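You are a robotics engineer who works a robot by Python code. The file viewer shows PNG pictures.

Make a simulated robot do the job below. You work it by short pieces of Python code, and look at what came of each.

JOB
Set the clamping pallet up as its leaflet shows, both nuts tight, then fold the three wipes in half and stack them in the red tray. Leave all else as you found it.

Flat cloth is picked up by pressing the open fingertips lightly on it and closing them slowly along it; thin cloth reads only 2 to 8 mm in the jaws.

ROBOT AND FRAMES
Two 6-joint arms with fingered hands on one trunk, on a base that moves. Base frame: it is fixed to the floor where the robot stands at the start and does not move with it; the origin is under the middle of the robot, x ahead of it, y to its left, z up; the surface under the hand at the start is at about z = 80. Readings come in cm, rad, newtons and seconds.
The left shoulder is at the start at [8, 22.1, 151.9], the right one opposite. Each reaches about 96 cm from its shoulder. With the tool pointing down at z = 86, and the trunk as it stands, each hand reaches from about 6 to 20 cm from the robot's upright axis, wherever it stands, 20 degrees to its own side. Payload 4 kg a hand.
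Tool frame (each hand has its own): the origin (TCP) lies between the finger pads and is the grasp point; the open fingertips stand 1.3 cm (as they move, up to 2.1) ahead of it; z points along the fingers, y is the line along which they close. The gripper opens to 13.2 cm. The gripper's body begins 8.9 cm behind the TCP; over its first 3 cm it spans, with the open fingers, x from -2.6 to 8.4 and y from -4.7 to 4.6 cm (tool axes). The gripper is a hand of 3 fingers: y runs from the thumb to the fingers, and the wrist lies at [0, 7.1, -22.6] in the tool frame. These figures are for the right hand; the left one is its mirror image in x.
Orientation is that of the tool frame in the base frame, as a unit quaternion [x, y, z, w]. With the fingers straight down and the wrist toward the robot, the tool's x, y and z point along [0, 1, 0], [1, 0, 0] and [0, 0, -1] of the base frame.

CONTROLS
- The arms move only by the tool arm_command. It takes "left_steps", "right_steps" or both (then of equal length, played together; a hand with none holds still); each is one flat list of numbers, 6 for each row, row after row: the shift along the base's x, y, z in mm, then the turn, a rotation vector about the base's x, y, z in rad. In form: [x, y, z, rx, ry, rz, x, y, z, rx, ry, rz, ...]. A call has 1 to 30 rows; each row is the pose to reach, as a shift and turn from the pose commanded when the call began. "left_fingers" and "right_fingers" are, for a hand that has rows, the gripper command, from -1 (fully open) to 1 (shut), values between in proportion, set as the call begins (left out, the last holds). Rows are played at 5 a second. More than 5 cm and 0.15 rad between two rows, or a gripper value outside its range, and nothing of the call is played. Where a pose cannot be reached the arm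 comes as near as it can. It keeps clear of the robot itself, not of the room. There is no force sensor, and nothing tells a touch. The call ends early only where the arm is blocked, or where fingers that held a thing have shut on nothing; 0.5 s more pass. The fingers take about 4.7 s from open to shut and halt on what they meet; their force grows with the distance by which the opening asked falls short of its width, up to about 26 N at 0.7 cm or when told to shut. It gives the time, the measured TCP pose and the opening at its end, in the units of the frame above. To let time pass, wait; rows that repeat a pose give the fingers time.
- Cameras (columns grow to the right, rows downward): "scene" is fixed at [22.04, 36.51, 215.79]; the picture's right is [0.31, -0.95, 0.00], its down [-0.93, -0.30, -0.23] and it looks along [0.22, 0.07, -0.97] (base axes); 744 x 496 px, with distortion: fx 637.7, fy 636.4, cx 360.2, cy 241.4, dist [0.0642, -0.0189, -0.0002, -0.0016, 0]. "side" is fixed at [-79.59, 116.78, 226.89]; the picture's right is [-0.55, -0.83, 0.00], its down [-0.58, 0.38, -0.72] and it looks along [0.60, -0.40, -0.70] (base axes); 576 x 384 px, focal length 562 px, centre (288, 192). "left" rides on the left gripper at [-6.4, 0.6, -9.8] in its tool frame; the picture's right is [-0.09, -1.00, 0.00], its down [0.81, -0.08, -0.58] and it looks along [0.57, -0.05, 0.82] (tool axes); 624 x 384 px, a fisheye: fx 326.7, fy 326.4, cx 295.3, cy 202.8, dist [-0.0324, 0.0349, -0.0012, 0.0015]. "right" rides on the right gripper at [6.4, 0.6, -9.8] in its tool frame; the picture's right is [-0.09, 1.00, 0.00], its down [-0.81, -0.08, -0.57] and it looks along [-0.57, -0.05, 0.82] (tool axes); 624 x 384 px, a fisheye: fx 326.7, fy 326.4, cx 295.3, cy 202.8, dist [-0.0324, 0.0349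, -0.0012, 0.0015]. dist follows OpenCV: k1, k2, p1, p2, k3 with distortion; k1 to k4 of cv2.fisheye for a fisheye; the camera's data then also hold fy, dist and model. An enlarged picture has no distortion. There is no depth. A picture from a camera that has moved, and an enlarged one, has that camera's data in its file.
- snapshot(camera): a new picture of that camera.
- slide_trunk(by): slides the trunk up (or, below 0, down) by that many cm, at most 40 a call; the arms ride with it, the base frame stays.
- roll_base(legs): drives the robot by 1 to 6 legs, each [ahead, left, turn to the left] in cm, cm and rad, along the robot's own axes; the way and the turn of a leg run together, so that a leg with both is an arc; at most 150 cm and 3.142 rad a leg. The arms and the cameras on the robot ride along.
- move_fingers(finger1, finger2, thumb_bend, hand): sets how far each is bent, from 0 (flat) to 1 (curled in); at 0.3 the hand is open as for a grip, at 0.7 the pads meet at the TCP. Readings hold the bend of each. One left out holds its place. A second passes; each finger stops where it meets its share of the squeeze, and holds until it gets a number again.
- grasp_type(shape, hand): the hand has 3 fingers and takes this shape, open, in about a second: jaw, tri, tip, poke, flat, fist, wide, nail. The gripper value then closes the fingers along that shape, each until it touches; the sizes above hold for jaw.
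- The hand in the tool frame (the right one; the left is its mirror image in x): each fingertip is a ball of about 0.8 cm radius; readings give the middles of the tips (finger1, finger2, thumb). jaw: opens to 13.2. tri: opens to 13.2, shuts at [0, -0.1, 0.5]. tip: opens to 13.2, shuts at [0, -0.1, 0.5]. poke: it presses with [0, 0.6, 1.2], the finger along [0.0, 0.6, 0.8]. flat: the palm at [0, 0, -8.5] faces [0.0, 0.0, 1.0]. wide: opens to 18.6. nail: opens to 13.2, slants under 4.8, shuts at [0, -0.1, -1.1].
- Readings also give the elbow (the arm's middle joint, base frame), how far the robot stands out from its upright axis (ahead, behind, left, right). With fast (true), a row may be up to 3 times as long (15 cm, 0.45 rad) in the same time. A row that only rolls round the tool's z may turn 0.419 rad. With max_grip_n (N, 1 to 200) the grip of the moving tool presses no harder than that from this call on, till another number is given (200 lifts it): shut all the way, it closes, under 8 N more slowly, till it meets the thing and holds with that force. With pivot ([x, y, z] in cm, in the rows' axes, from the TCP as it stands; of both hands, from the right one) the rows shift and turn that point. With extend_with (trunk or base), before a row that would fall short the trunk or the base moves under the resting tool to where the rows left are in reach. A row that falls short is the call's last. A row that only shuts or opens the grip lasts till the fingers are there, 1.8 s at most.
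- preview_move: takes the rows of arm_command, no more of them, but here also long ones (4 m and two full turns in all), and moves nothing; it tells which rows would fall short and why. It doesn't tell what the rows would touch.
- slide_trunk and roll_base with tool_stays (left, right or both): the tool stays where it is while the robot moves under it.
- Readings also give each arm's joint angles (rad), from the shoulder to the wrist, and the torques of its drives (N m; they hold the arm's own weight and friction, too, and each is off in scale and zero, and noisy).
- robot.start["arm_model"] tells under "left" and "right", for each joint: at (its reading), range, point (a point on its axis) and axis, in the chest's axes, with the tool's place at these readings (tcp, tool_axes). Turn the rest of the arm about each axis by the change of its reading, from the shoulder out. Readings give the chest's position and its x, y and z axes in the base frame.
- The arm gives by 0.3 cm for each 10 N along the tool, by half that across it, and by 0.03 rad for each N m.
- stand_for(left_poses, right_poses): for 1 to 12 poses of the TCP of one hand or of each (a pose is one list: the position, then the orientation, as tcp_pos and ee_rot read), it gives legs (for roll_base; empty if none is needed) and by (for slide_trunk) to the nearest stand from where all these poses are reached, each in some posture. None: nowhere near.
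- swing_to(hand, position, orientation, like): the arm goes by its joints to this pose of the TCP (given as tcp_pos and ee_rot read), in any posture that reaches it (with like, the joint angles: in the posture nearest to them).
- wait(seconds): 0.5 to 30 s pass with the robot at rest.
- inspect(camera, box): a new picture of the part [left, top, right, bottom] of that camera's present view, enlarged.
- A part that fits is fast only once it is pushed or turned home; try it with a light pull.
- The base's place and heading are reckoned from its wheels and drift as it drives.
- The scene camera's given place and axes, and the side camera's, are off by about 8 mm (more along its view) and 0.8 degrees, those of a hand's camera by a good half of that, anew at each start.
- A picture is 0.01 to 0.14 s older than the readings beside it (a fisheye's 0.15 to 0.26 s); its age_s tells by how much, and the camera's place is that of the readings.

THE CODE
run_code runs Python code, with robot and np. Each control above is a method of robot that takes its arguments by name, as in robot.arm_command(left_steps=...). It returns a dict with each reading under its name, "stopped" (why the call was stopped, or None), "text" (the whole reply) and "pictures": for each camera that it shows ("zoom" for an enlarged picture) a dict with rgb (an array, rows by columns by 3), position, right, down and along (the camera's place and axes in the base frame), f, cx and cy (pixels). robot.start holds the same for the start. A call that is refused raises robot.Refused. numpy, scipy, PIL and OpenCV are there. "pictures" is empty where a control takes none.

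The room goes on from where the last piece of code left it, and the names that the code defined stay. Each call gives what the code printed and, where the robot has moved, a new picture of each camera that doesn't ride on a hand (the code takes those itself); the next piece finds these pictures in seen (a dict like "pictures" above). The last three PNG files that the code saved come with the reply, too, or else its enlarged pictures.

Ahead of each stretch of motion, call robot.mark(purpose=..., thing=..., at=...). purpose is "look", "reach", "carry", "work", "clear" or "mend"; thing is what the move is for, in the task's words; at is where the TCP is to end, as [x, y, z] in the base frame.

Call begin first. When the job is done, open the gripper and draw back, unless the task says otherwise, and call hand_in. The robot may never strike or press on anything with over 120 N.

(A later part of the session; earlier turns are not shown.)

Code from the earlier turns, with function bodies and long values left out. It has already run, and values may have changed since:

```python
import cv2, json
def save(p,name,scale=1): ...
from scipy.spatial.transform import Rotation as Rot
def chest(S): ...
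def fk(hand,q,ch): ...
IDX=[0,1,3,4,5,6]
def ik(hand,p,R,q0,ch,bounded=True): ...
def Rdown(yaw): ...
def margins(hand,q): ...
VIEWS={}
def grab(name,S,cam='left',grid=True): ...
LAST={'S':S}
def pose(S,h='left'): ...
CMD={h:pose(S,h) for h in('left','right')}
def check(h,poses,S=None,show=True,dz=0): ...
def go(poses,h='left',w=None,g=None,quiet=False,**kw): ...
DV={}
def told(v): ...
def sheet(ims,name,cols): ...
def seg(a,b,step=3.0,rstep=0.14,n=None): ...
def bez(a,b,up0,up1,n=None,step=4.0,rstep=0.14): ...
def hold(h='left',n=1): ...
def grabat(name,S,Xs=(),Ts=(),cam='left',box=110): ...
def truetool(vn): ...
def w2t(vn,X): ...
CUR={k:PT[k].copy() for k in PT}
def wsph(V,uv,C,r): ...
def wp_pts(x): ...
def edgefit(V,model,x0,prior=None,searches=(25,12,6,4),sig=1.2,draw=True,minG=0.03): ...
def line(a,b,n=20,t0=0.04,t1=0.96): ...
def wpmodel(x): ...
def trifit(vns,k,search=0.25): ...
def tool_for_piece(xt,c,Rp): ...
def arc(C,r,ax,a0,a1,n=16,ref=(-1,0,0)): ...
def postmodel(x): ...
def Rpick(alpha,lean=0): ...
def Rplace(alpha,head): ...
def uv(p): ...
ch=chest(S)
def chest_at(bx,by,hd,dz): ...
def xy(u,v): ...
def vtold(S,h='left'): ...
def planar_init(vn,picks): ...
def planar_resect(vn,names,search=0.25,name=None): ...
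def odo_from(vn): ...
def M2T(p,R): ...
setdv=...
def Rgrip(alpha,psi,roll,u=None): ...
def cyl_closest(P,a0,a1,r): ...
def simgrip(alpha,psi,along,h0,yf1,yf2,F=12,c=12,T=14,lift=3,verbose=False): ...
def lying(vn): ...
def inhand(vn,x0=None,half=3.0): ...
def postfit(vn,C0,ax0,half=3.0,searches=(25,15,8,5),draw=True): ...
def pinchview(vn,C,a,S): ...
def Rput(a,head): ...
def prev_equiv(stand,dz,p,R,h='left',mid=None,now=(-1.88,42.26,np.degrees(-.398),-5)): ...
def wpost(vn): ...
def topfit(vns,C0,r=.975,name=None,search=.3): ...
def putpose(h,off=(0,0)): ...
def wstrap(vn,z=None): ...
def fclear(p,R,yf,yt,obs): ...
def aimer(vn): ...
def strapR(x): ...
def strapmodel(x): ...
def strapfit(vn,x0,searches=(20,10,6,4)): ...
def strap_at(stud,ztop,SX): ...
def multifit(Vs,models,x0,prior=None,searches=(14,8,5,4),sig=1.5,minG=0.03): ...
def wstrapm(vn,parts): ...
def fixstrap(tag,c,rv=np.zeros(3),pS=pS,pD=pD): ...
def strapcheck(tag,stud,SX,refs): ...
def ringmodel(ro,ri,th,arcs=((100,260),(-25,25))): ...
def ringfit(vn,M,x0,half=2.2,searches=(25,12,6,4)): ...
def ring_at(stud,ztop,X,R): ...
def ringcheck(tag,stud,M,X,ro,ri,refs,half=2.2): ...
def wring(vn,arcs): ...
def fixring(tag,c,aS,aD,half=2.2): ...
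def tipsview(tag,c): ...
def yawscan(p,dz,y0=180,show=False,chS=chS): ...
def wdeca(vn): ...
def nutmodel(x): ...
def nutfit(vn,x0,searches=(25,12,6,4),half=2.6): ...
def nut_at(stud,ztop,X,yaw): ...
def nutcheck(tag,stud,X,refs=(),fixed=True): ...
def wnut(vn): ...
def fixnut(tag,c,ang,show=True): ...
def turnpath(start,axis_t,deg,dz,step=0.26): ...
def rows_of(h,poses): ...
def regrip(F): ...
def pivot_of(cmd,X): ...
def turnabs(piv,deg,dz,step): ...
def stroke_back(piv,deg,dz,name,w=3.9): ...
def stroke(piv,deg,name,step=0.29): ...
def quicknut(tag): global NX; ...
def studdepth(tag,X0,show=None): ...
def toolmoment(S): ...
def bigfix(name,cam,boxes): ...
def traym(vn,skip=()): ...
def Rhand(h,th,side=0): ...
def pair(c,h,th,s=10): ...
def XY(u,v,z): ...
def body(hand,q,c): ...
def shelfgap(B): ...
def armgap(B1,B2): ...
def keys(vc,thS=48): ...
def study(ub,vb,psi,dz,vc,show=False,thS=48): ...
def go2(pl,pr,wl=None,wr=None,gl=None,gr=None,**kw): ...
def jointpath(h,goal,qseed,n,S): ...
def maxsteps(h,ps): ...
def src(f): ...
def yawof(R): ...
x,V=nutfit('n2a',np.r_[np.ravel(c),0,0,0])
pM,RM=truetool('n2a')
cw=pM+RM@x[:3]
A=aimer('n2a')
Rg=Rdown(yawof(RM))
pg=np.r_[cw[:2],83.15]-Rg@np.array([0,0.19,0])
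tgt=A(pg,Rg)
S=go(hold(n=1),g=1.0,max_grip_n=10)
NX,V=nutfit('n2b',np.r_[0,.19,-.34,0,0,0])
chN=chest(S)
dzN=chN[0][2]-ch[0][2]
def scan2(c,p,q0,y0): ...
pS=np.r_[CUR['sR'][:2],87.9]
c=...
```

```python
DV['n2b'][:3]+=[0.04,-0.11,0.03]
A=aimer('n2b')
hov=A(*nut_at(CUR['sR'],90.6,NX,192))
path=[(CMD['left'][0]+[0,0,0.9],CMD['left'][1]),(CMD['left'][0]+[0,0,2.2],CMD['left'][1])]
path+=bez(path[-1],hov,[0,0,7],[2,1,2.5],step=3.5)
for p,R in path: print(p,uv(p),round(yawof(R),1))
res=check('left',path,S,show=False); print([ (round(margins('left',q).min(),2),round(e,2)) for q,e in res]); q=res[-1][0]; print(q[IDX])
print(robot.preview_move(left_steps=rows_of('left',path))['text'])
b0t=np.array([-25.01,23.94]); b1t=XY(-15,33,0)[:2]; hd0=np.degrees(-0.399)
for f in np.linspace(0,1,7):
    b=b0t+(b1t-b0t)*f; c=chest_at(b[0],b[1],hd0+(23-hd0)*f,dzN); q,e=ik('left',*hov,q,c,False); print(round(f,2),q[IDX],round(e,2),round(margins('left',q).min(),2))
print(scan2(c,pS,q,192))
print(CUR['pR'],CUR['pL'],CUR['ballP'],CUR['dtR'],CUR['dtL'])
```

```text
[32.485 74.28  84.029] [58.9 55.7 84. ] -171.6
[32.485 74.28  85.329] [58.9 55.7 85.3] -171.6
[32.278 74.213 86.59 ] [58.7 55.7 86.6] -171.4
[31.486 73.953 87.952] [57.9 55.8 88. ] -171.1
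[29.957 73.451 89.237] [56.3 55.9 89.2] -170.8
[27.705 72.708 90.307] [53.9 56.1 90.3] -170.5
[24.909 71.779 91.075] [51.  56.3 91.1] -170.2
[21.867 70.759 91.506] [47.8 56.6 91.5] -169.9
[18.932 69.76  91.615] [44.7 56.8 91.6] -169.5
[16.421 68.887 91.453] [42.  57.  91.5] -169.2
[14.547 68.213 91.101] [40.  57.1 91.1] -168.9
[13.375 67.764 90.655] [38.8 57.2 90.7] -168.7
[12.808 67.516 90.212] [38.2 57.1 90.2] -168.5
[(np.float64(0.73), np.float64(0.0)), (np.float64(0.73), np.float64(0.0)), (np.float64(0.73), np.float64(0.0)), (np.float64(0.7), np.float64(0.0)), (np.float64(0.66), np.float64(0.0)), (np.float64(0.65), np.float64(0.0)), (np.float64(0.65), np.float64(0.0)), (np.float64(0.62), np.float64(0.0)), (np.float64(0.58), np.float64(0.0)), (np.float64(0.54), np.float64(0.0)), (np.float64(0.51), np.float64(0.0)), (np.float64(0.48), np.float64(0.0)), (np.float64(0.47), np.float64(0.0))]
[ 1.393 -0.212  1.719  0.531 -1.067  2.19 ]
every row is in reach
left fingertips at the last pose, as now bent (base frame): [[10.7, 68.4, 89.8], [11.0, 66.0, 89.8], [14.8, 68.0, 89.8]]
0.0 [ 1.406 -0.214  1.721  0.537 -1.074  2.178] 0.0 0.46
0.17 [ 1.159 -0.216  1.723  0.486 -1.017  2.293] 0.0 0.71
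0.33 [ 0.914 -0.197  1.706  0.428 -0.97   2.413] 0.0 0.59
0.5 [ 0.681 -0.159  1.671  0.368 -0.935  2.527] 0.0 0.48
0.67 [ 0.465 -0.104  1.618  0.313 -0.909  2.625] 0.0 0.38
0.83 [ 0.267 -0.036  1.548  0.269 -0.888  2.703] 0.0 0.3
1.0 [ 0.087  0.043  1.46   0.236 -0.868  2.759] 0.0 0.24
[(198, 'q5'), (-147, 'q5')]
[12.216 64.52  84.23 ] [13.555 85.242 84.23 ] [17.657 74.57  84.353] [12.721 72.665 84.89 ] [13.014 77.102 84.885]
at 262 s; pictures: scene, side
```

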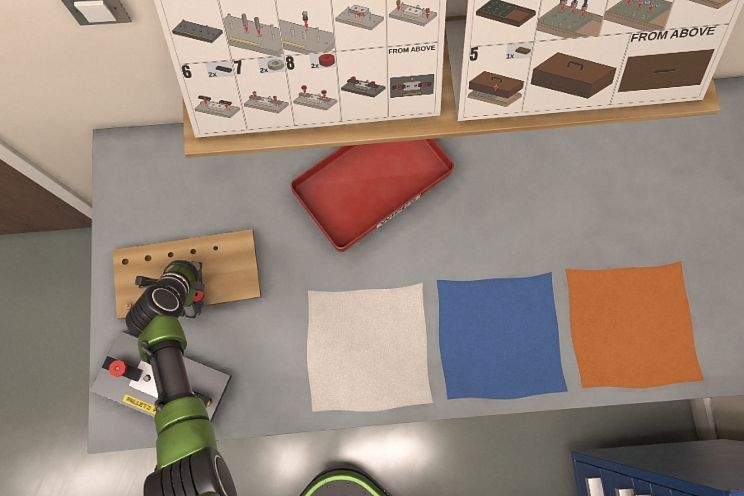

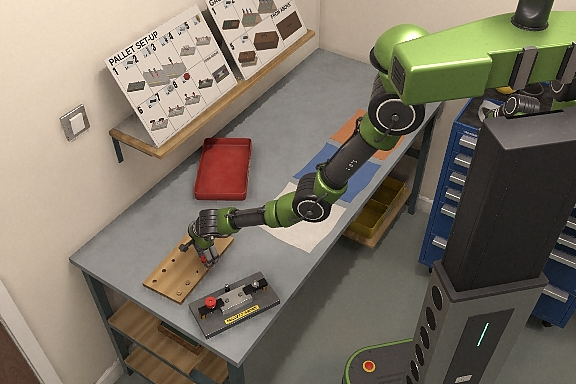

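```python
hov=A(*nut_at(CUR['sR'],90.8,NX,192))
path=[(CMD['left'][0]+[0,0,0.9],CMD['left'][1]),(CMD['left'][0]+[0,0,2.2],CMD['left'][1])]
path+=bez(path[-1],hov,[0,0,7],[2,1,2.5],step=3.5)
robot.mark(purpose='carry',thing='second nut to the right stud',at=[float(a) for a in hov[0]])
S=go(path)
print(S['text'][-900:])
NX,c,ax,ang=nutcheck('n2c',CUR['sR'],NX)
```

```text
t 266.4 stop None pos [12.9  67.58 90.41] dp [ 0.092  0.064 -0.002] dR [-0.    -0.003 -0.006] w 2.54 chestz 156.32
   q [1.403, -0.215, 0.0, 1.73, 0.541, -1.08, 2.176] tq [0.3, 8.55, -1.36, 7.67, 0.14, 0.23, 0.03] tips [[-1.16, 2.0, 0.51], [1.21, 2.05, 0.48], [-0.04, -1.97, 0.31]]
 0.48], [-0.04, -1.97, 0.31]]
left_joint angles: [1.403, -0.215, 0.0, 1.73, 0.541, -1.08, 2.176]
left_joint torques: [0.3, 8.55, -1.36, 7.67, 0.14, 0.23, 0.03]
left_elbow: [-11.7, 37.7, 118.9]
right_tcp_pos: [1.13, -16.6, 106.1]
right_ee_rot: [-0.637, 0.771, 0.0, -0.002]
right_width: 4.95
right_shape: jaw
right_bend: [0.55, 0.55, 0.55]
right_fingertips: [[1.26, 3.3, 0.45], [-1.22, 3.35, 0.53], [-0.02, -3.35, 0.41]]
right_joint angles: [0.255, -0.29, 0.0, 2.248, 0.297, -1.326, 2.702]
right_joint torques: [0.94, 3.5, 0.39, 7.41, 0.27, 0.57, -0.03]
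right_elbow: [-32.1, 4.9, 119.3]
left joints allow a turn about the tool's z of: [1.571, -0.524]
trunk travel left (down, up): [-81.6, 2.4]
robot x, y, heading: [-25.0, 23.94, -0.399]
stands out: [47.0, 29.0, 63.0, 36.0]
chest position: [-25.22, 24.02, 156.32]
chest axes: [[0.9225, -0.3861, -0.0008], [0.3861, 0.9225, -0.0004], [0.0009, 0.0, 1.0]]
grab n2c 0.6 s
edges 80 / 80 median px 0.02
nut in hand [ 0.091  0.186 -0.4  ] tilt deg [-1.    -1.406] turn 0.6
hand: centre [12.365 67.542 90.803] off [-0.043  0.021] axis [-0.005  0.015 -1.   ]
at 266 s; pictures: scene, side, a.png
```

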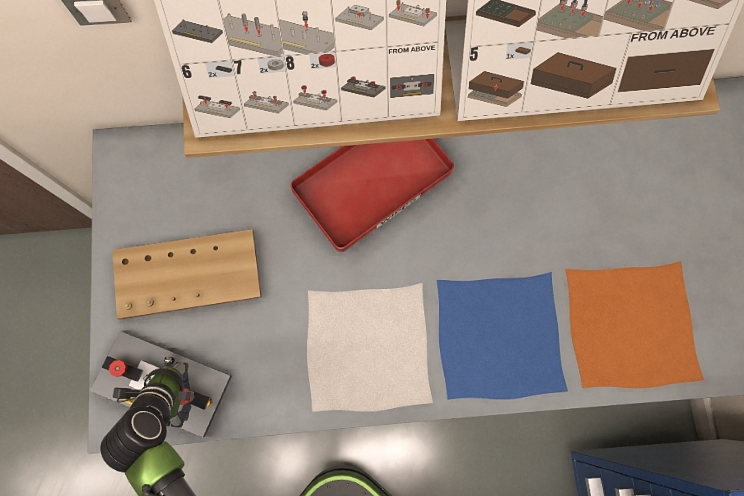

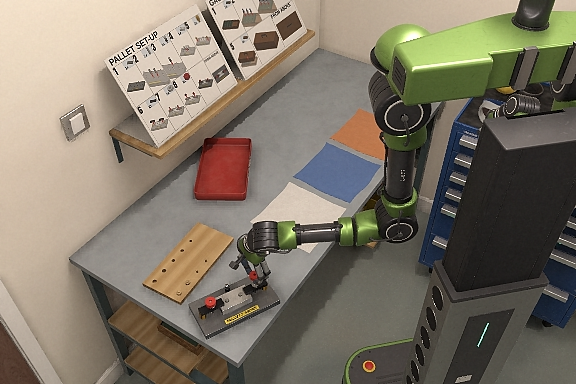

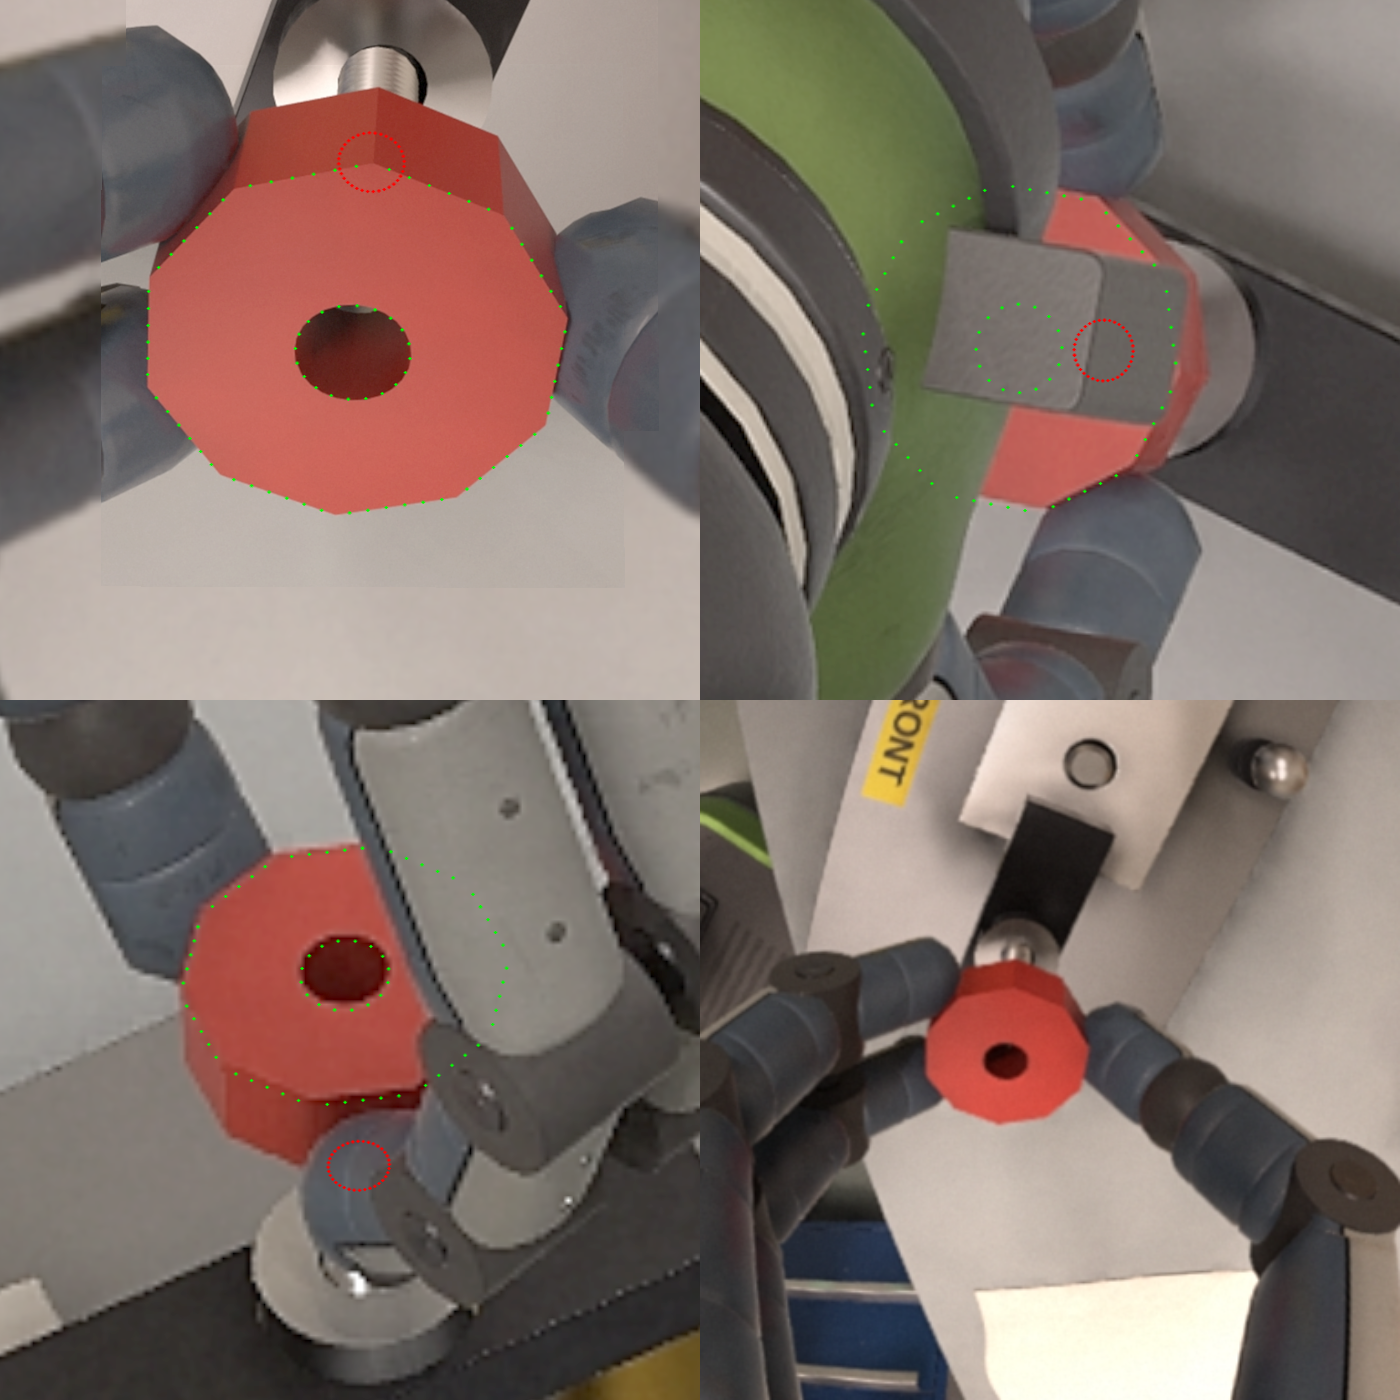

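```python
def legto(S,b,hdDeg):
    x,y,h=S['robot x, y, heading']; th=np.radians(hdDeg)-h
    R2=lambda a:np.array([[np.cos(a),-np.sin(a)],[np.sin(a),np.cos(a)]])
    d=R2(-h)@(np.array(b[:2])-[x,y]); v=R2(-th/2)@d/np.sinc(th/2/np.pi); return [float(v[0]),float(v[1]),float(th)]
leg=legto(S,XY(-15,33,0),23); print(leg)
robot.mark(purpose='carry',thing='second nut to the right stud',at=[float(a) for a in hov[0]])
S=robot.roll_base(legs=[leg],tool_stays='left'); LAST['S']=S
print(S['text'])
grab('n2d',S); CMD['left']=told(VIEWS['n2d']); CMD['right']=pose(S,'right'); save(VIEWS['n2d']['full'],'a.png',2)
```

```text
[-1.746141604432091, 0.5937868851606414, 0.8004257279586958]
time_s: 273.4
left_tcp_pos: [11.3, 68.94, 90.4]
left_ee_rot: [0.785, -0.62, -0.007, 0.01]
left_width: 2.48
left_shape: tri
left_bend: [0.63, 0.63, 0.62]
left_fingertips: [[-1.16, 1.91, 0.59], [1.21, 2.05, 0.48], [0.09, -2.09, 0.46]]
left_joint angles: [0.082, 0.04, 0.0, 1.471, 0.232, -0.869, 2.766]
left_joint torques: [0.35, 15.84, -1.28, 8.09, -0.03, 0.25, 0.03]
left_elbow: [-24.6, 50.6, 119.0]
right_tcp_pos: [20.74, 16.83, 106.1]
right_ee_rot: [0.895, -0.447, 0.001, 0.002]
right_width: 4.95
right_shape: jaw
right_bend: [0.55, 0.55, 0.55]
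right_fingertips: [[1.26, 3.3, 0.45], [-1.22, 3.35, 0.53], [-0.02, -3.35, 0.41]]
right_joint angles: [0.257, -0.291, 0.0, 2.25, 0.297, -1.326, 2.7]
right_joint torques: [-0.22, 4.94, -0.41, 6.82, 0.28, 0.61, -0.16]
right_elbow: [-17.6, 6.6, 119.3]
trunk travel left (down, up): [-81.6, 2.4]
robot x, y, heading: [-26.87, 24.4, 0.439]
stands out: [60.0, 29.0, 33.0, 36.0]
chest position: [-26.96, 24.62, 156.32]
chest axes: [[0.9057, 0.424, -0.0011], [-0.424, 0.9057, 0.0], [0.001, 0.0005, 1.0]]
grab n2d 13.0 s
at 273 s; pictures: scene, side, a.png
```

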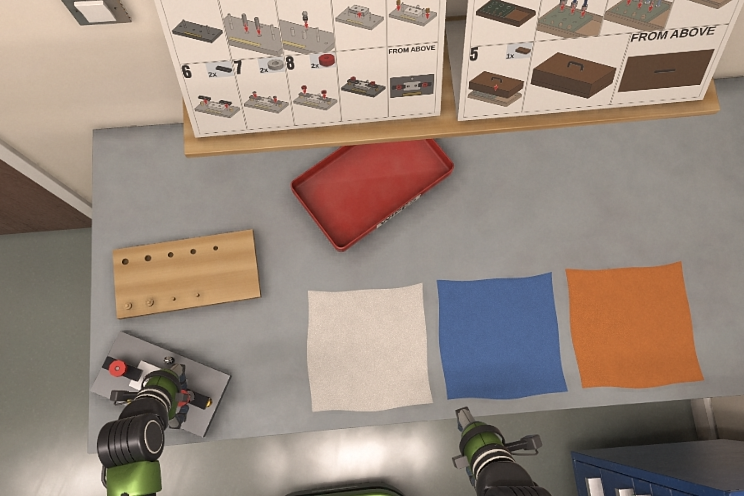

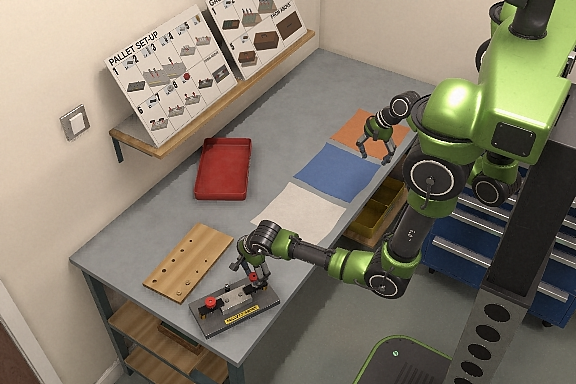

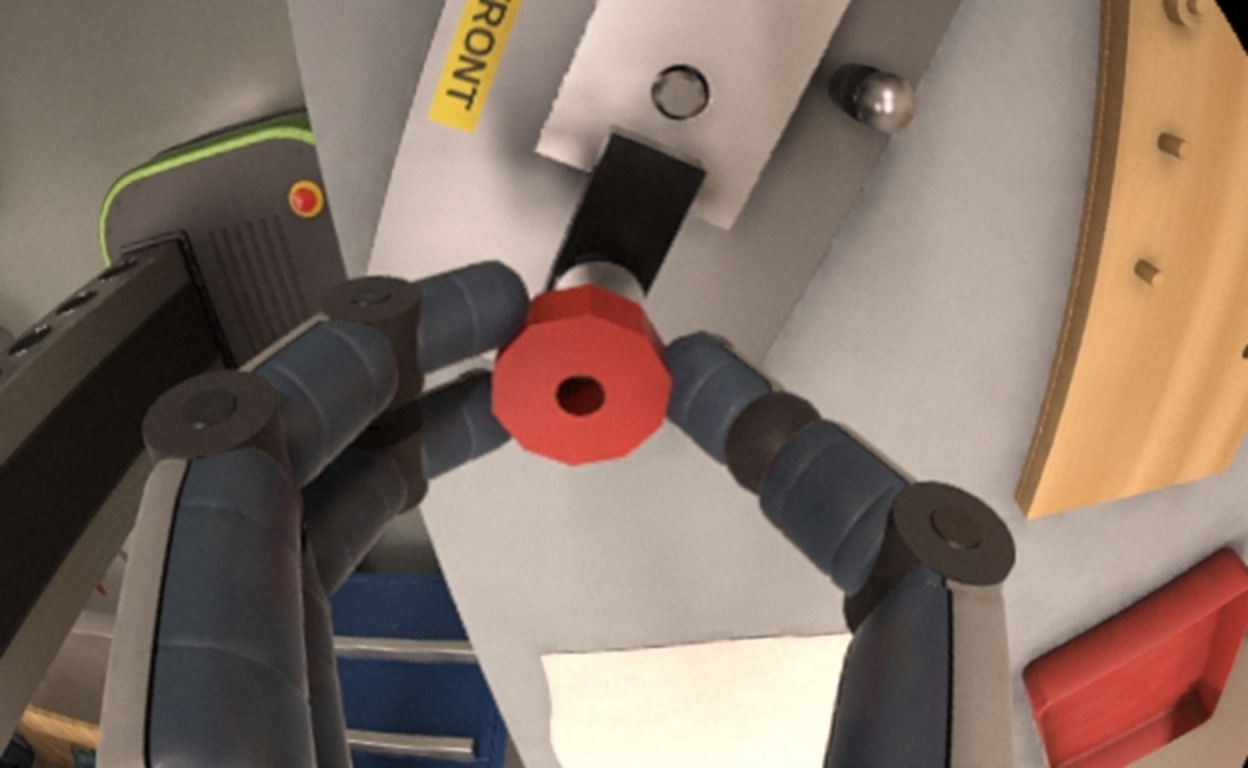

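```python
planar_init('n2d',{'dtR':(680,91),'ballP':(884,101)})
planar_resect('n2d',['dtR','ballP'],name='c.png')
Q,t_=odo_from('n2d'); print(Q,t_)
NX,c,ax,ang=nutcheck('n2e',CUR['sR'],NX)
xf=fixnut('n2e',c,ang); print('fixed - hand',xf[:3]-c,np.degrees(xf[3]-ang))
```

```text
init [ 1.068 -0.967  0.005] 0.02176146781219135
n2d dv [ 0.916 -0.832  0.013] [  0.075  -0.105 -15.648] res [0.003 0.004] [0.45, 0.793]
[[ 1.    -0.016 -0.   ]
 [ 0.016  1.     0.   ]
 [ 0.    -0.     1.   ]] [0.15 0.65 0.  ]
grab n2e 0.6 s
edges 80 / 80 median px 0.08
nut in hand [ 0.076  0.1   -0.39 ] tilt deg [ 0.079 -0.143] turn 0.7
hand: centre [12.06  67.931 90.774] off [-0.349  0.41 ] axis [-0.022 -0.007 -1.   ]
median px 0.72
fixed: nut top [12.066 67.869 90.795] angle 29.3
fixed - hand [ 0.006 -0.062  0.02 ] -0.5672820979264094
at 273 s; pictures: c.png, a.png, b.png
```

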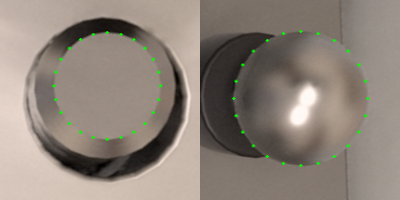

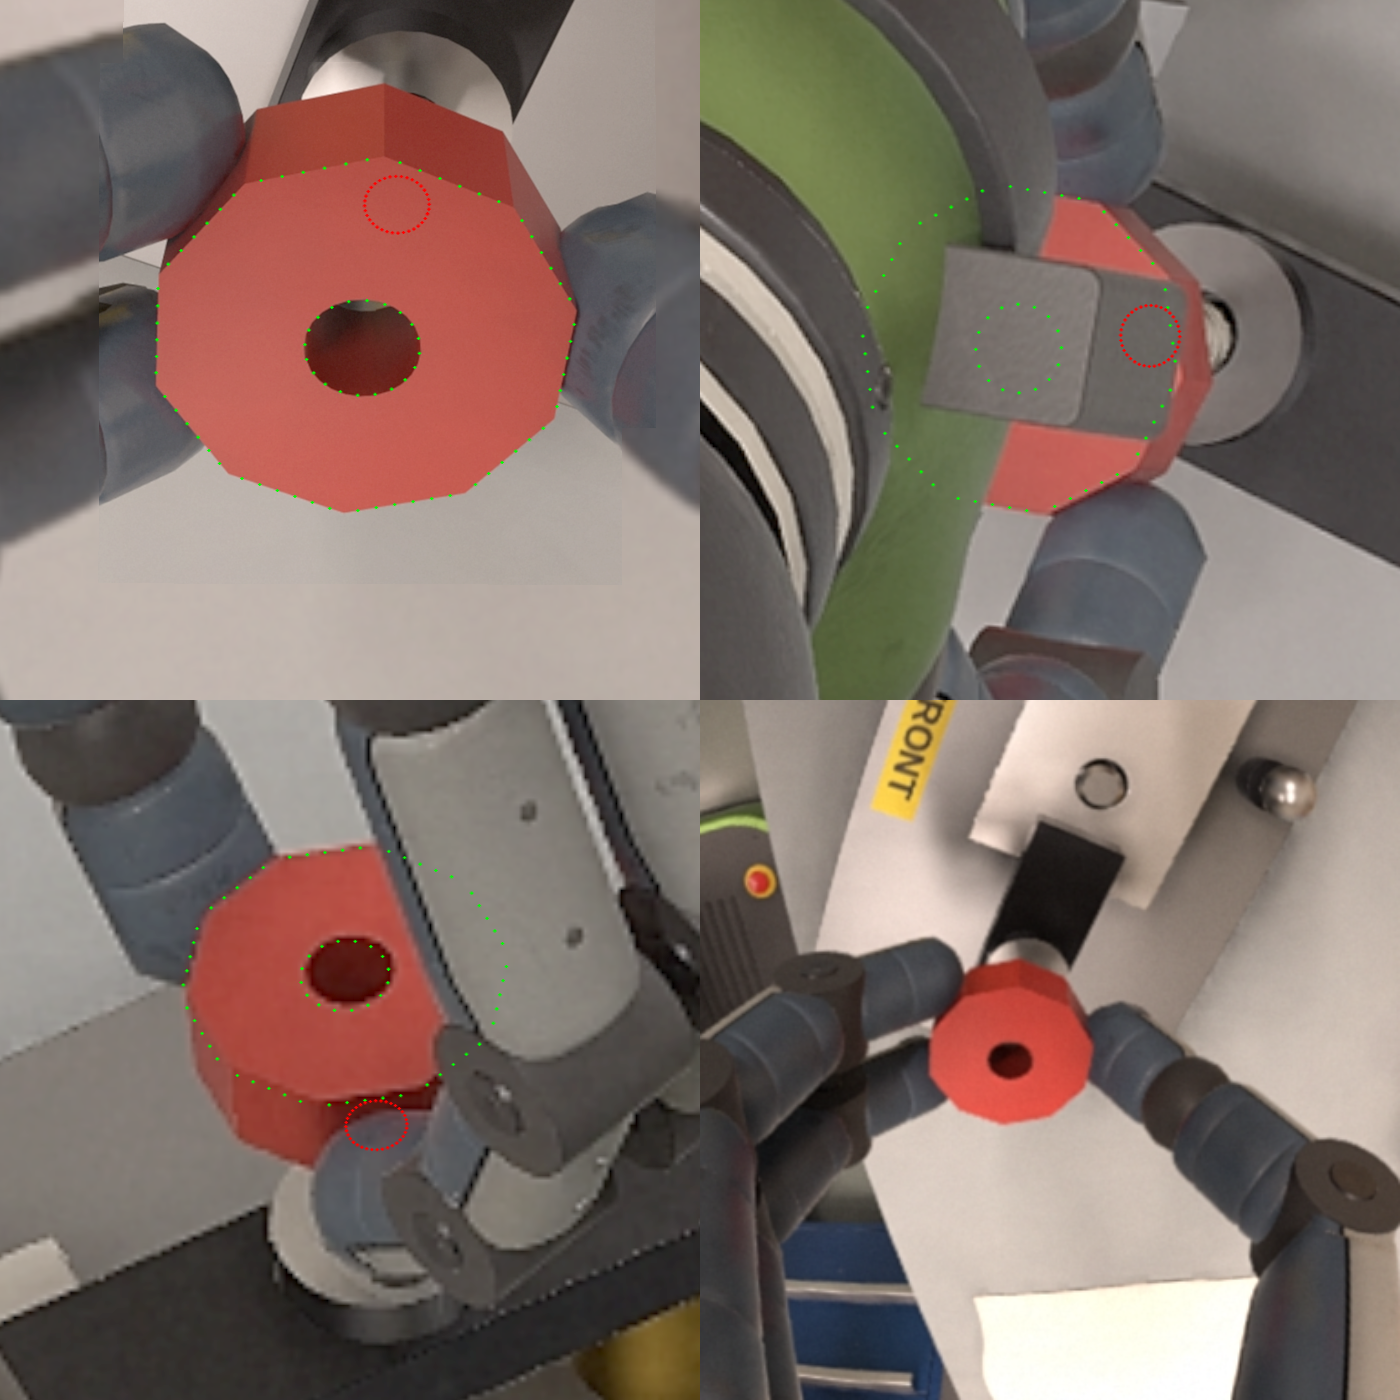

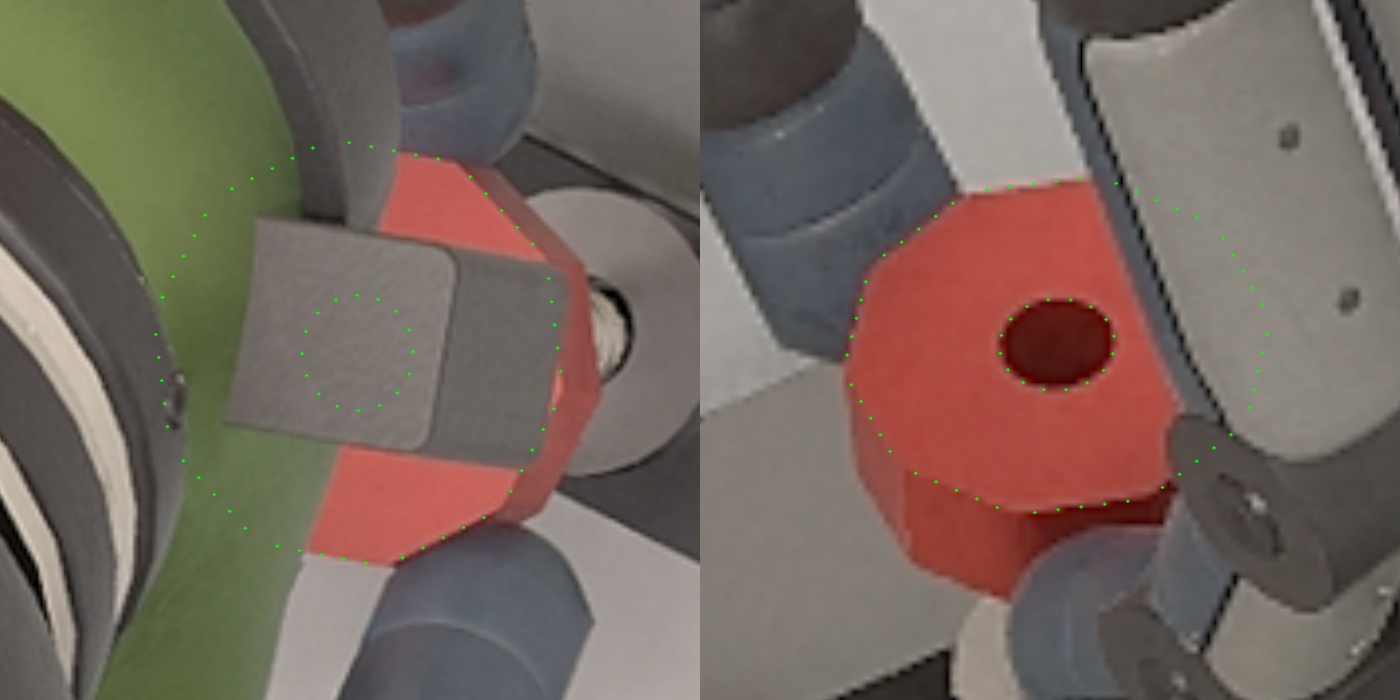

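```python
corr=(xf[:3]-c)*0.5; t_=t_-Q@corr; setdv('n2e')
A=aimer('n2e'); tgt=A(*nut_at(CUR['sR'],90.0,NX,194)); print(tgt[0]-CMD['left'][0],Rot.from_matrix(tgt[1]@CMD['left'][1].T).as_rotvec())
robot.mark(purpose='carry',thing='second nut onto the right stud',at=[float(a) for a in tgt[0]])
mid=(tgt[0]+[0,0,0.35],tgt[1])
S=go([mid,tgt])
NX,c,ax,ang=nutcheck('n2f',CUR['sR'],NX,refs=['dtR','ballP'])
xf=fixnut('n2f',c,ang); print('fixed - hand',xf[:3]-c,np.degrees(xf[3]-ang),'fixed off',xf[:2]-CUR['sR'][:2])
```

```text
[ 0.358 -0.369 -0.782] [ 0.007 -0.022  0.025]
t 274.3 stop None pos [11.69 68.55 89.57] dp [ 0.118  0.062 -0.03 ] dR [-0.    -0.006  0.001] w 2.48 chestz 156.32
   q [0.066, 0.031, 0.0, 1.452, 0.216, -0.81, 2.803] tq [1.19, 15.2, -1.34, 8.02, 0.08, 0.24, -0.04] tips [[-1.16, 1.91, 0.59], [1.21, 2.05, 0.48], [0.09, -2.09, 0.46]]
grab n2f 0.6 s
edges 80 / 80 median px 0.07
nut in hand [ 0.077  0.118 -0.392] tilt deg [ 0.112 -0.465] turn 0.7
hand: centre [12.425 67.491 89.945] off [ 0.017 -0.03 ] axis [ 0.007  0.001 -1.   ]
median px 0.94
fixed: nut top [12.42  67.448 89.971] angle 31.8
fixed - hand [-0.005 -0.043  0.026] 0.38256551090570834 fixed off [ 0.012 -0.073]
at 274 s; pictures: scene, side, a.png, b.png
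```

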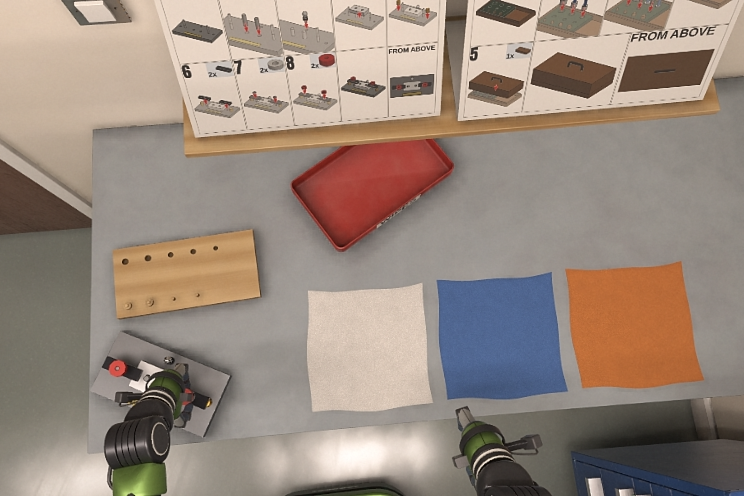

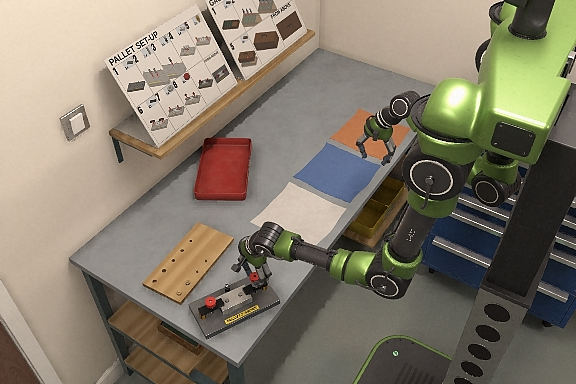

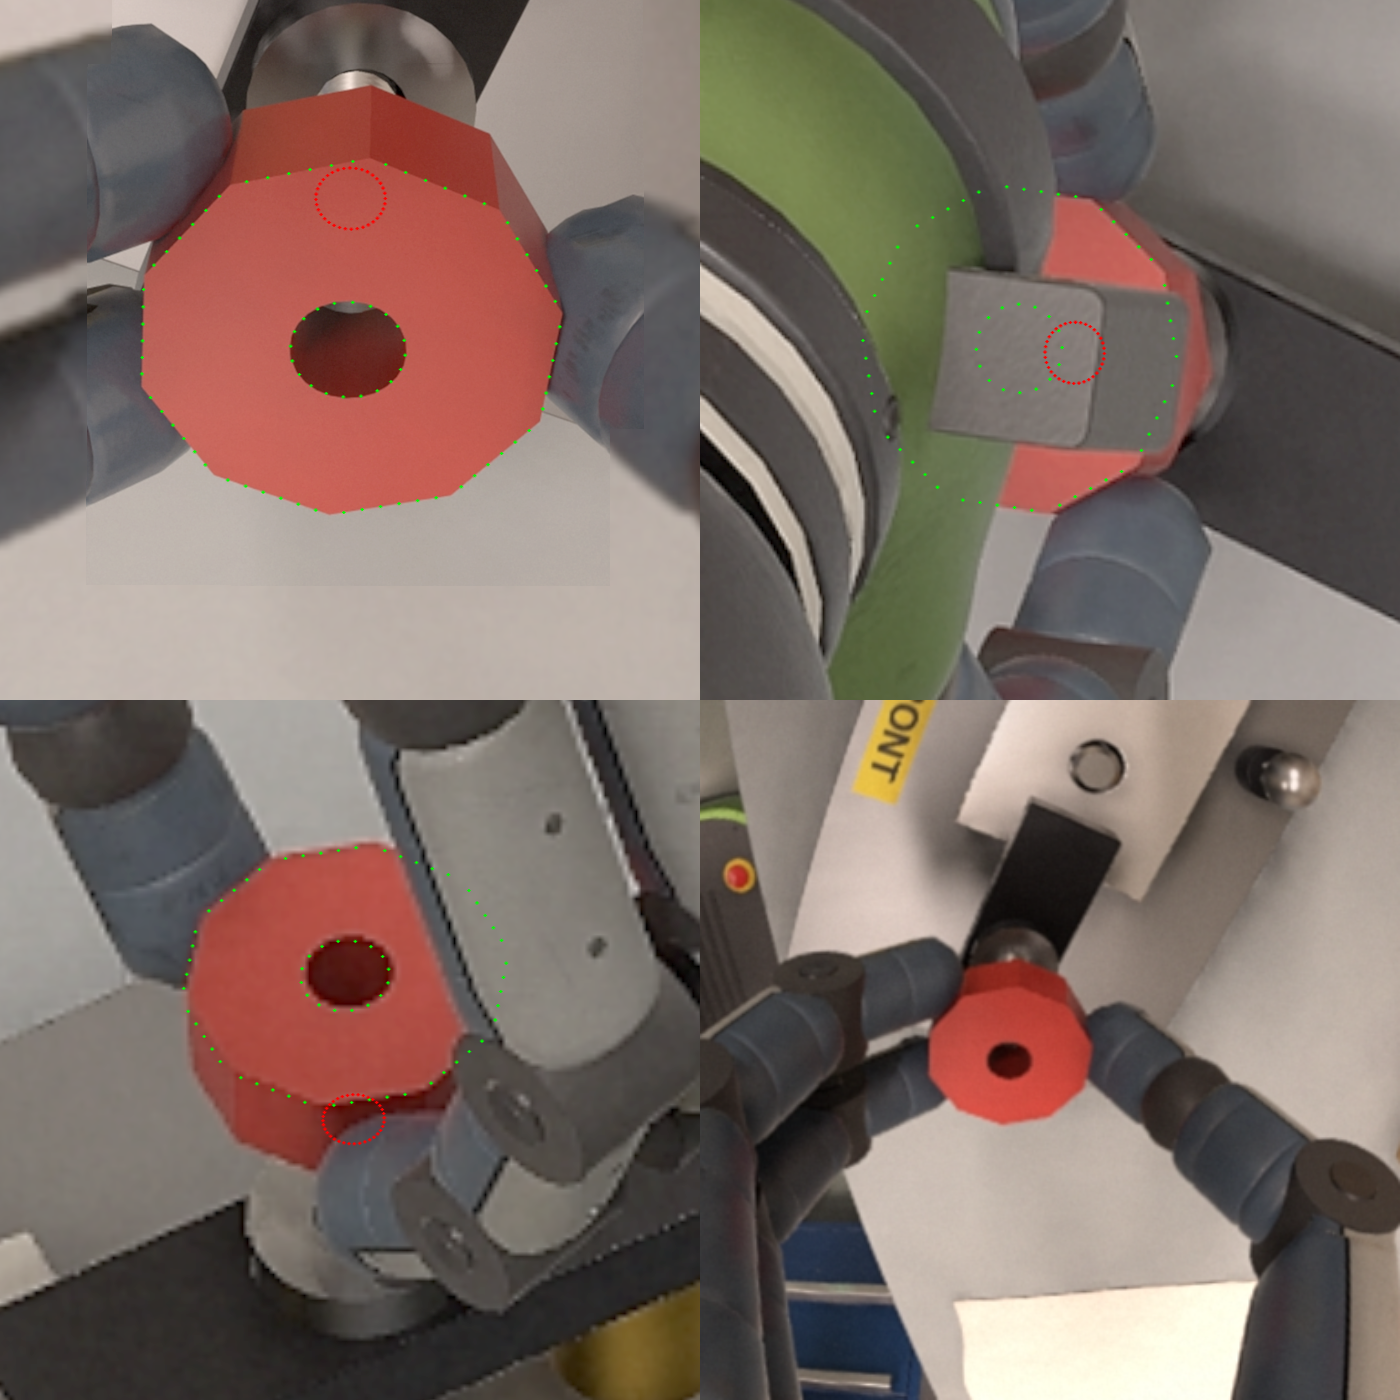

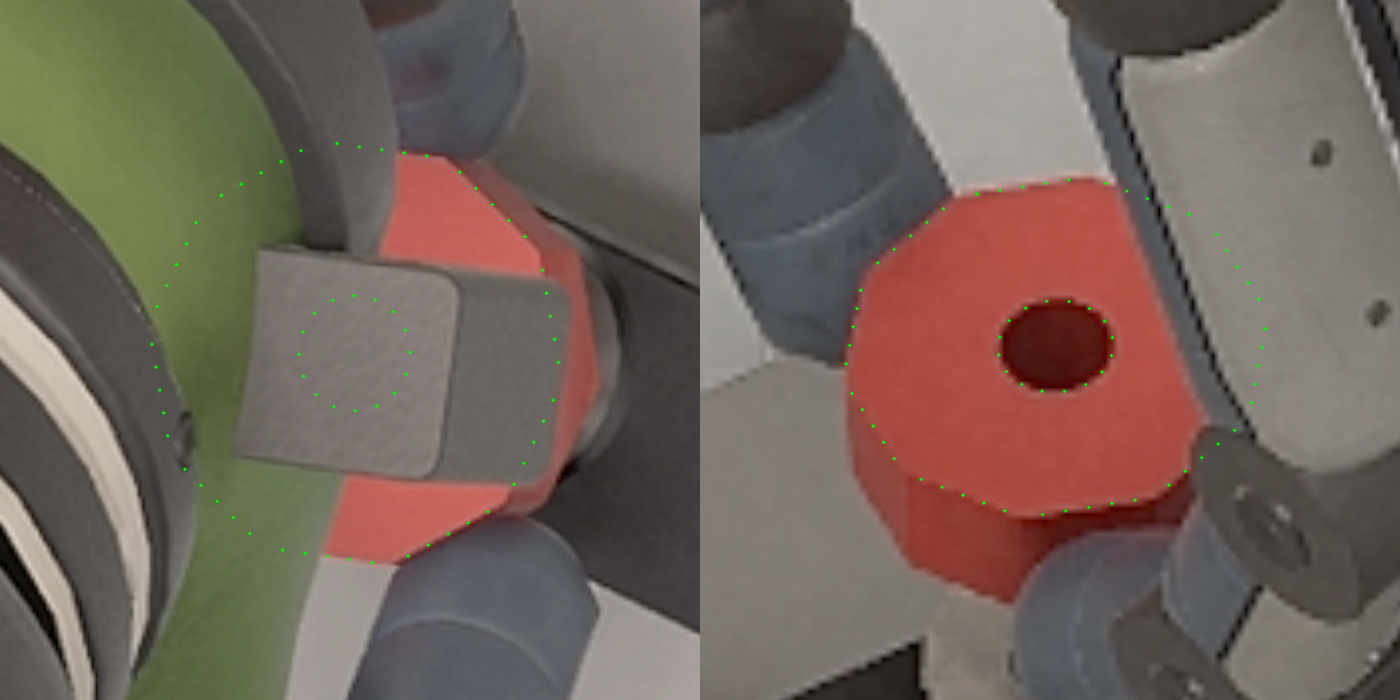

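```python
A=aimer('n2f'); off=np.array([0,0.02,0])
rows=[A(*nut_at(CUR['sR']+off,z,NX,194)) for z in (89.65,89.25,88.8,88.4,88.17)]
robot.mark(purpose='carry',thing='second nut onto the right stud',at=[float(a) for a in rows[-1][0]])
S=go(rows)
V=quicknut('n2g'); sh=[]; print(studdepth('n2g',NX,sh)); sheet([cv2.resize(V.im,(700,700)),cv2.resize(sh[0],(700,700))],'a.png',2)
```

```text
t 275.8 stop None pos [11.67 68.62 87.92] dp [0.118 0.083 0.096] dR [-0.001 -0.002  0.003] w 2.48 chestz 156.32
   q [0.068, 0.051, 0.0, 1.384, 0.223, -0.77, 2.789] tq [1.4, 14.13, -1.28, 7.12, 0.02, 0.24, -0.05] tips [[-1.16, 1.91, 0.59], [1.21, 2.05, 0.48], [0.01, -1.96, 0.39]]
grab n2g 0.6 s
  nut in hand [ 0.075  0.131 -0.422] turn 0.7 fit 0.06 top z 88.343 world angle 31.4 yaw -165.9
(np.float64(0.675445591508465), np.float64(0.0005618746816409294), np.float64(0.4319932857305254), np.float64(0.7111538393862161))
at 276 s; pictures: scene, side, a.png
```

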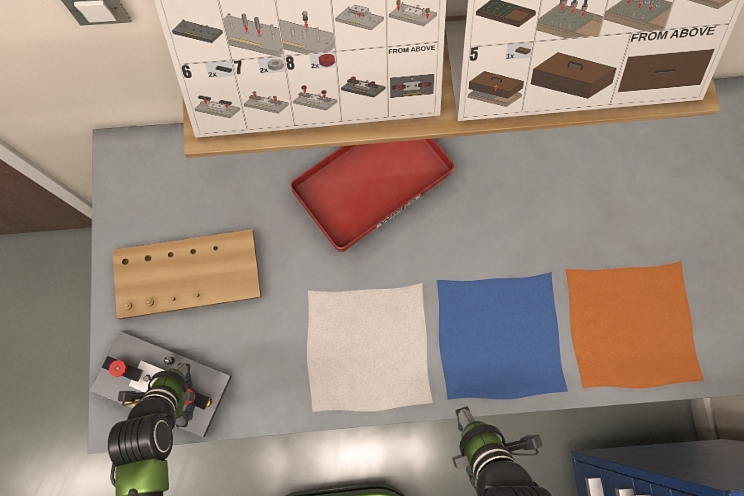

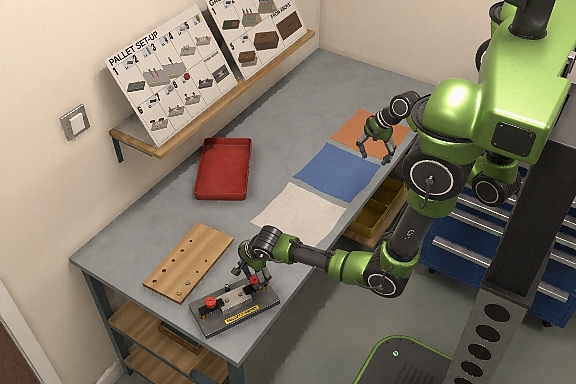

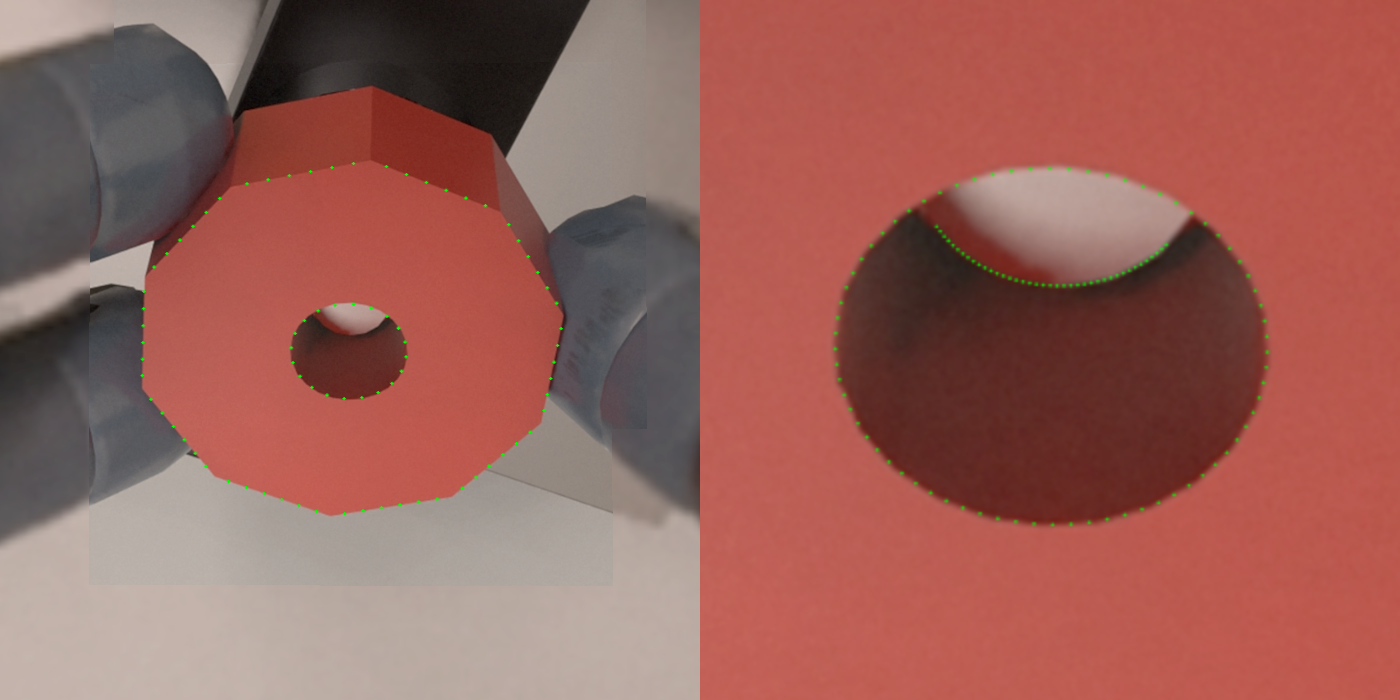

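```python
PIVR=pivot_of(CMD['left'],NX); print(PIVR)
ps=turnabs(PIVR,-324,-0.1125,0.29); print(len(ps),maxsteps('left',ps))
res=check('left',ps,S,show=False); print(min(margins('left',q).min() for q,e in res),max(e for q,e in res),min(q[3] for q,e in res))
r=robot.preview_move(left_steps=rows_of('left',ps)); print(r['text'])
assert 'every row is in reach' in r['text']
S=stroke(PIVR,324,'second nut: run it down the right stud')
V=quicknut('n2h'); sh=[]; print(studdepth('n2h',NX,sh)); sheet([cv2.resize(V.im,(700,700)),cv2.resize(sh[0],(700,700))],'a.png',2)
```

```text
[11.446 68.436 87.447]
21 (np.float64(0.07), 0.283)
0.0910455030760553 5.414252642728565e-14 0.7207269218643079
every row is in reach
left fingertips at the last pose, as now bent (base frame): [[9.5, 68.0, 87.3], [11.3, 66.4, 87.3], [12.9, 70.2, 87.3]]
t 280.4 stop None pos [11.63 68.67 87.77] dp [0.061 0.084 0.058] dR [ 0.006  0.003 -0.005] w 2.54 chestz 156.32
   q [-0.042, 0.066, 0.0, 1.36, -0.419, -0.84, -2.47] tq [0.57, 15.98, -1.2, 8.13, 0.01, 0.6, 0.14] tips [[-1.16, 1.91, 0.59], [1.21, 2.05, 0.48], [-0.02, -1.95, 0.26]]
grab n2h 1.1 s
  nut in hand [ 0.055  0.137 -0.453] turn -0.3 fit 0.09 top z 88.221 world angle 32.0 yaw -130.3
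(np.float64(0.5656261960805188), np.float64(0.0018433194903409887), np.float64(0.4324716830524577), np.float64(-0.3205055627619304))
at 280 s; pictures: scene, side, a.png
```

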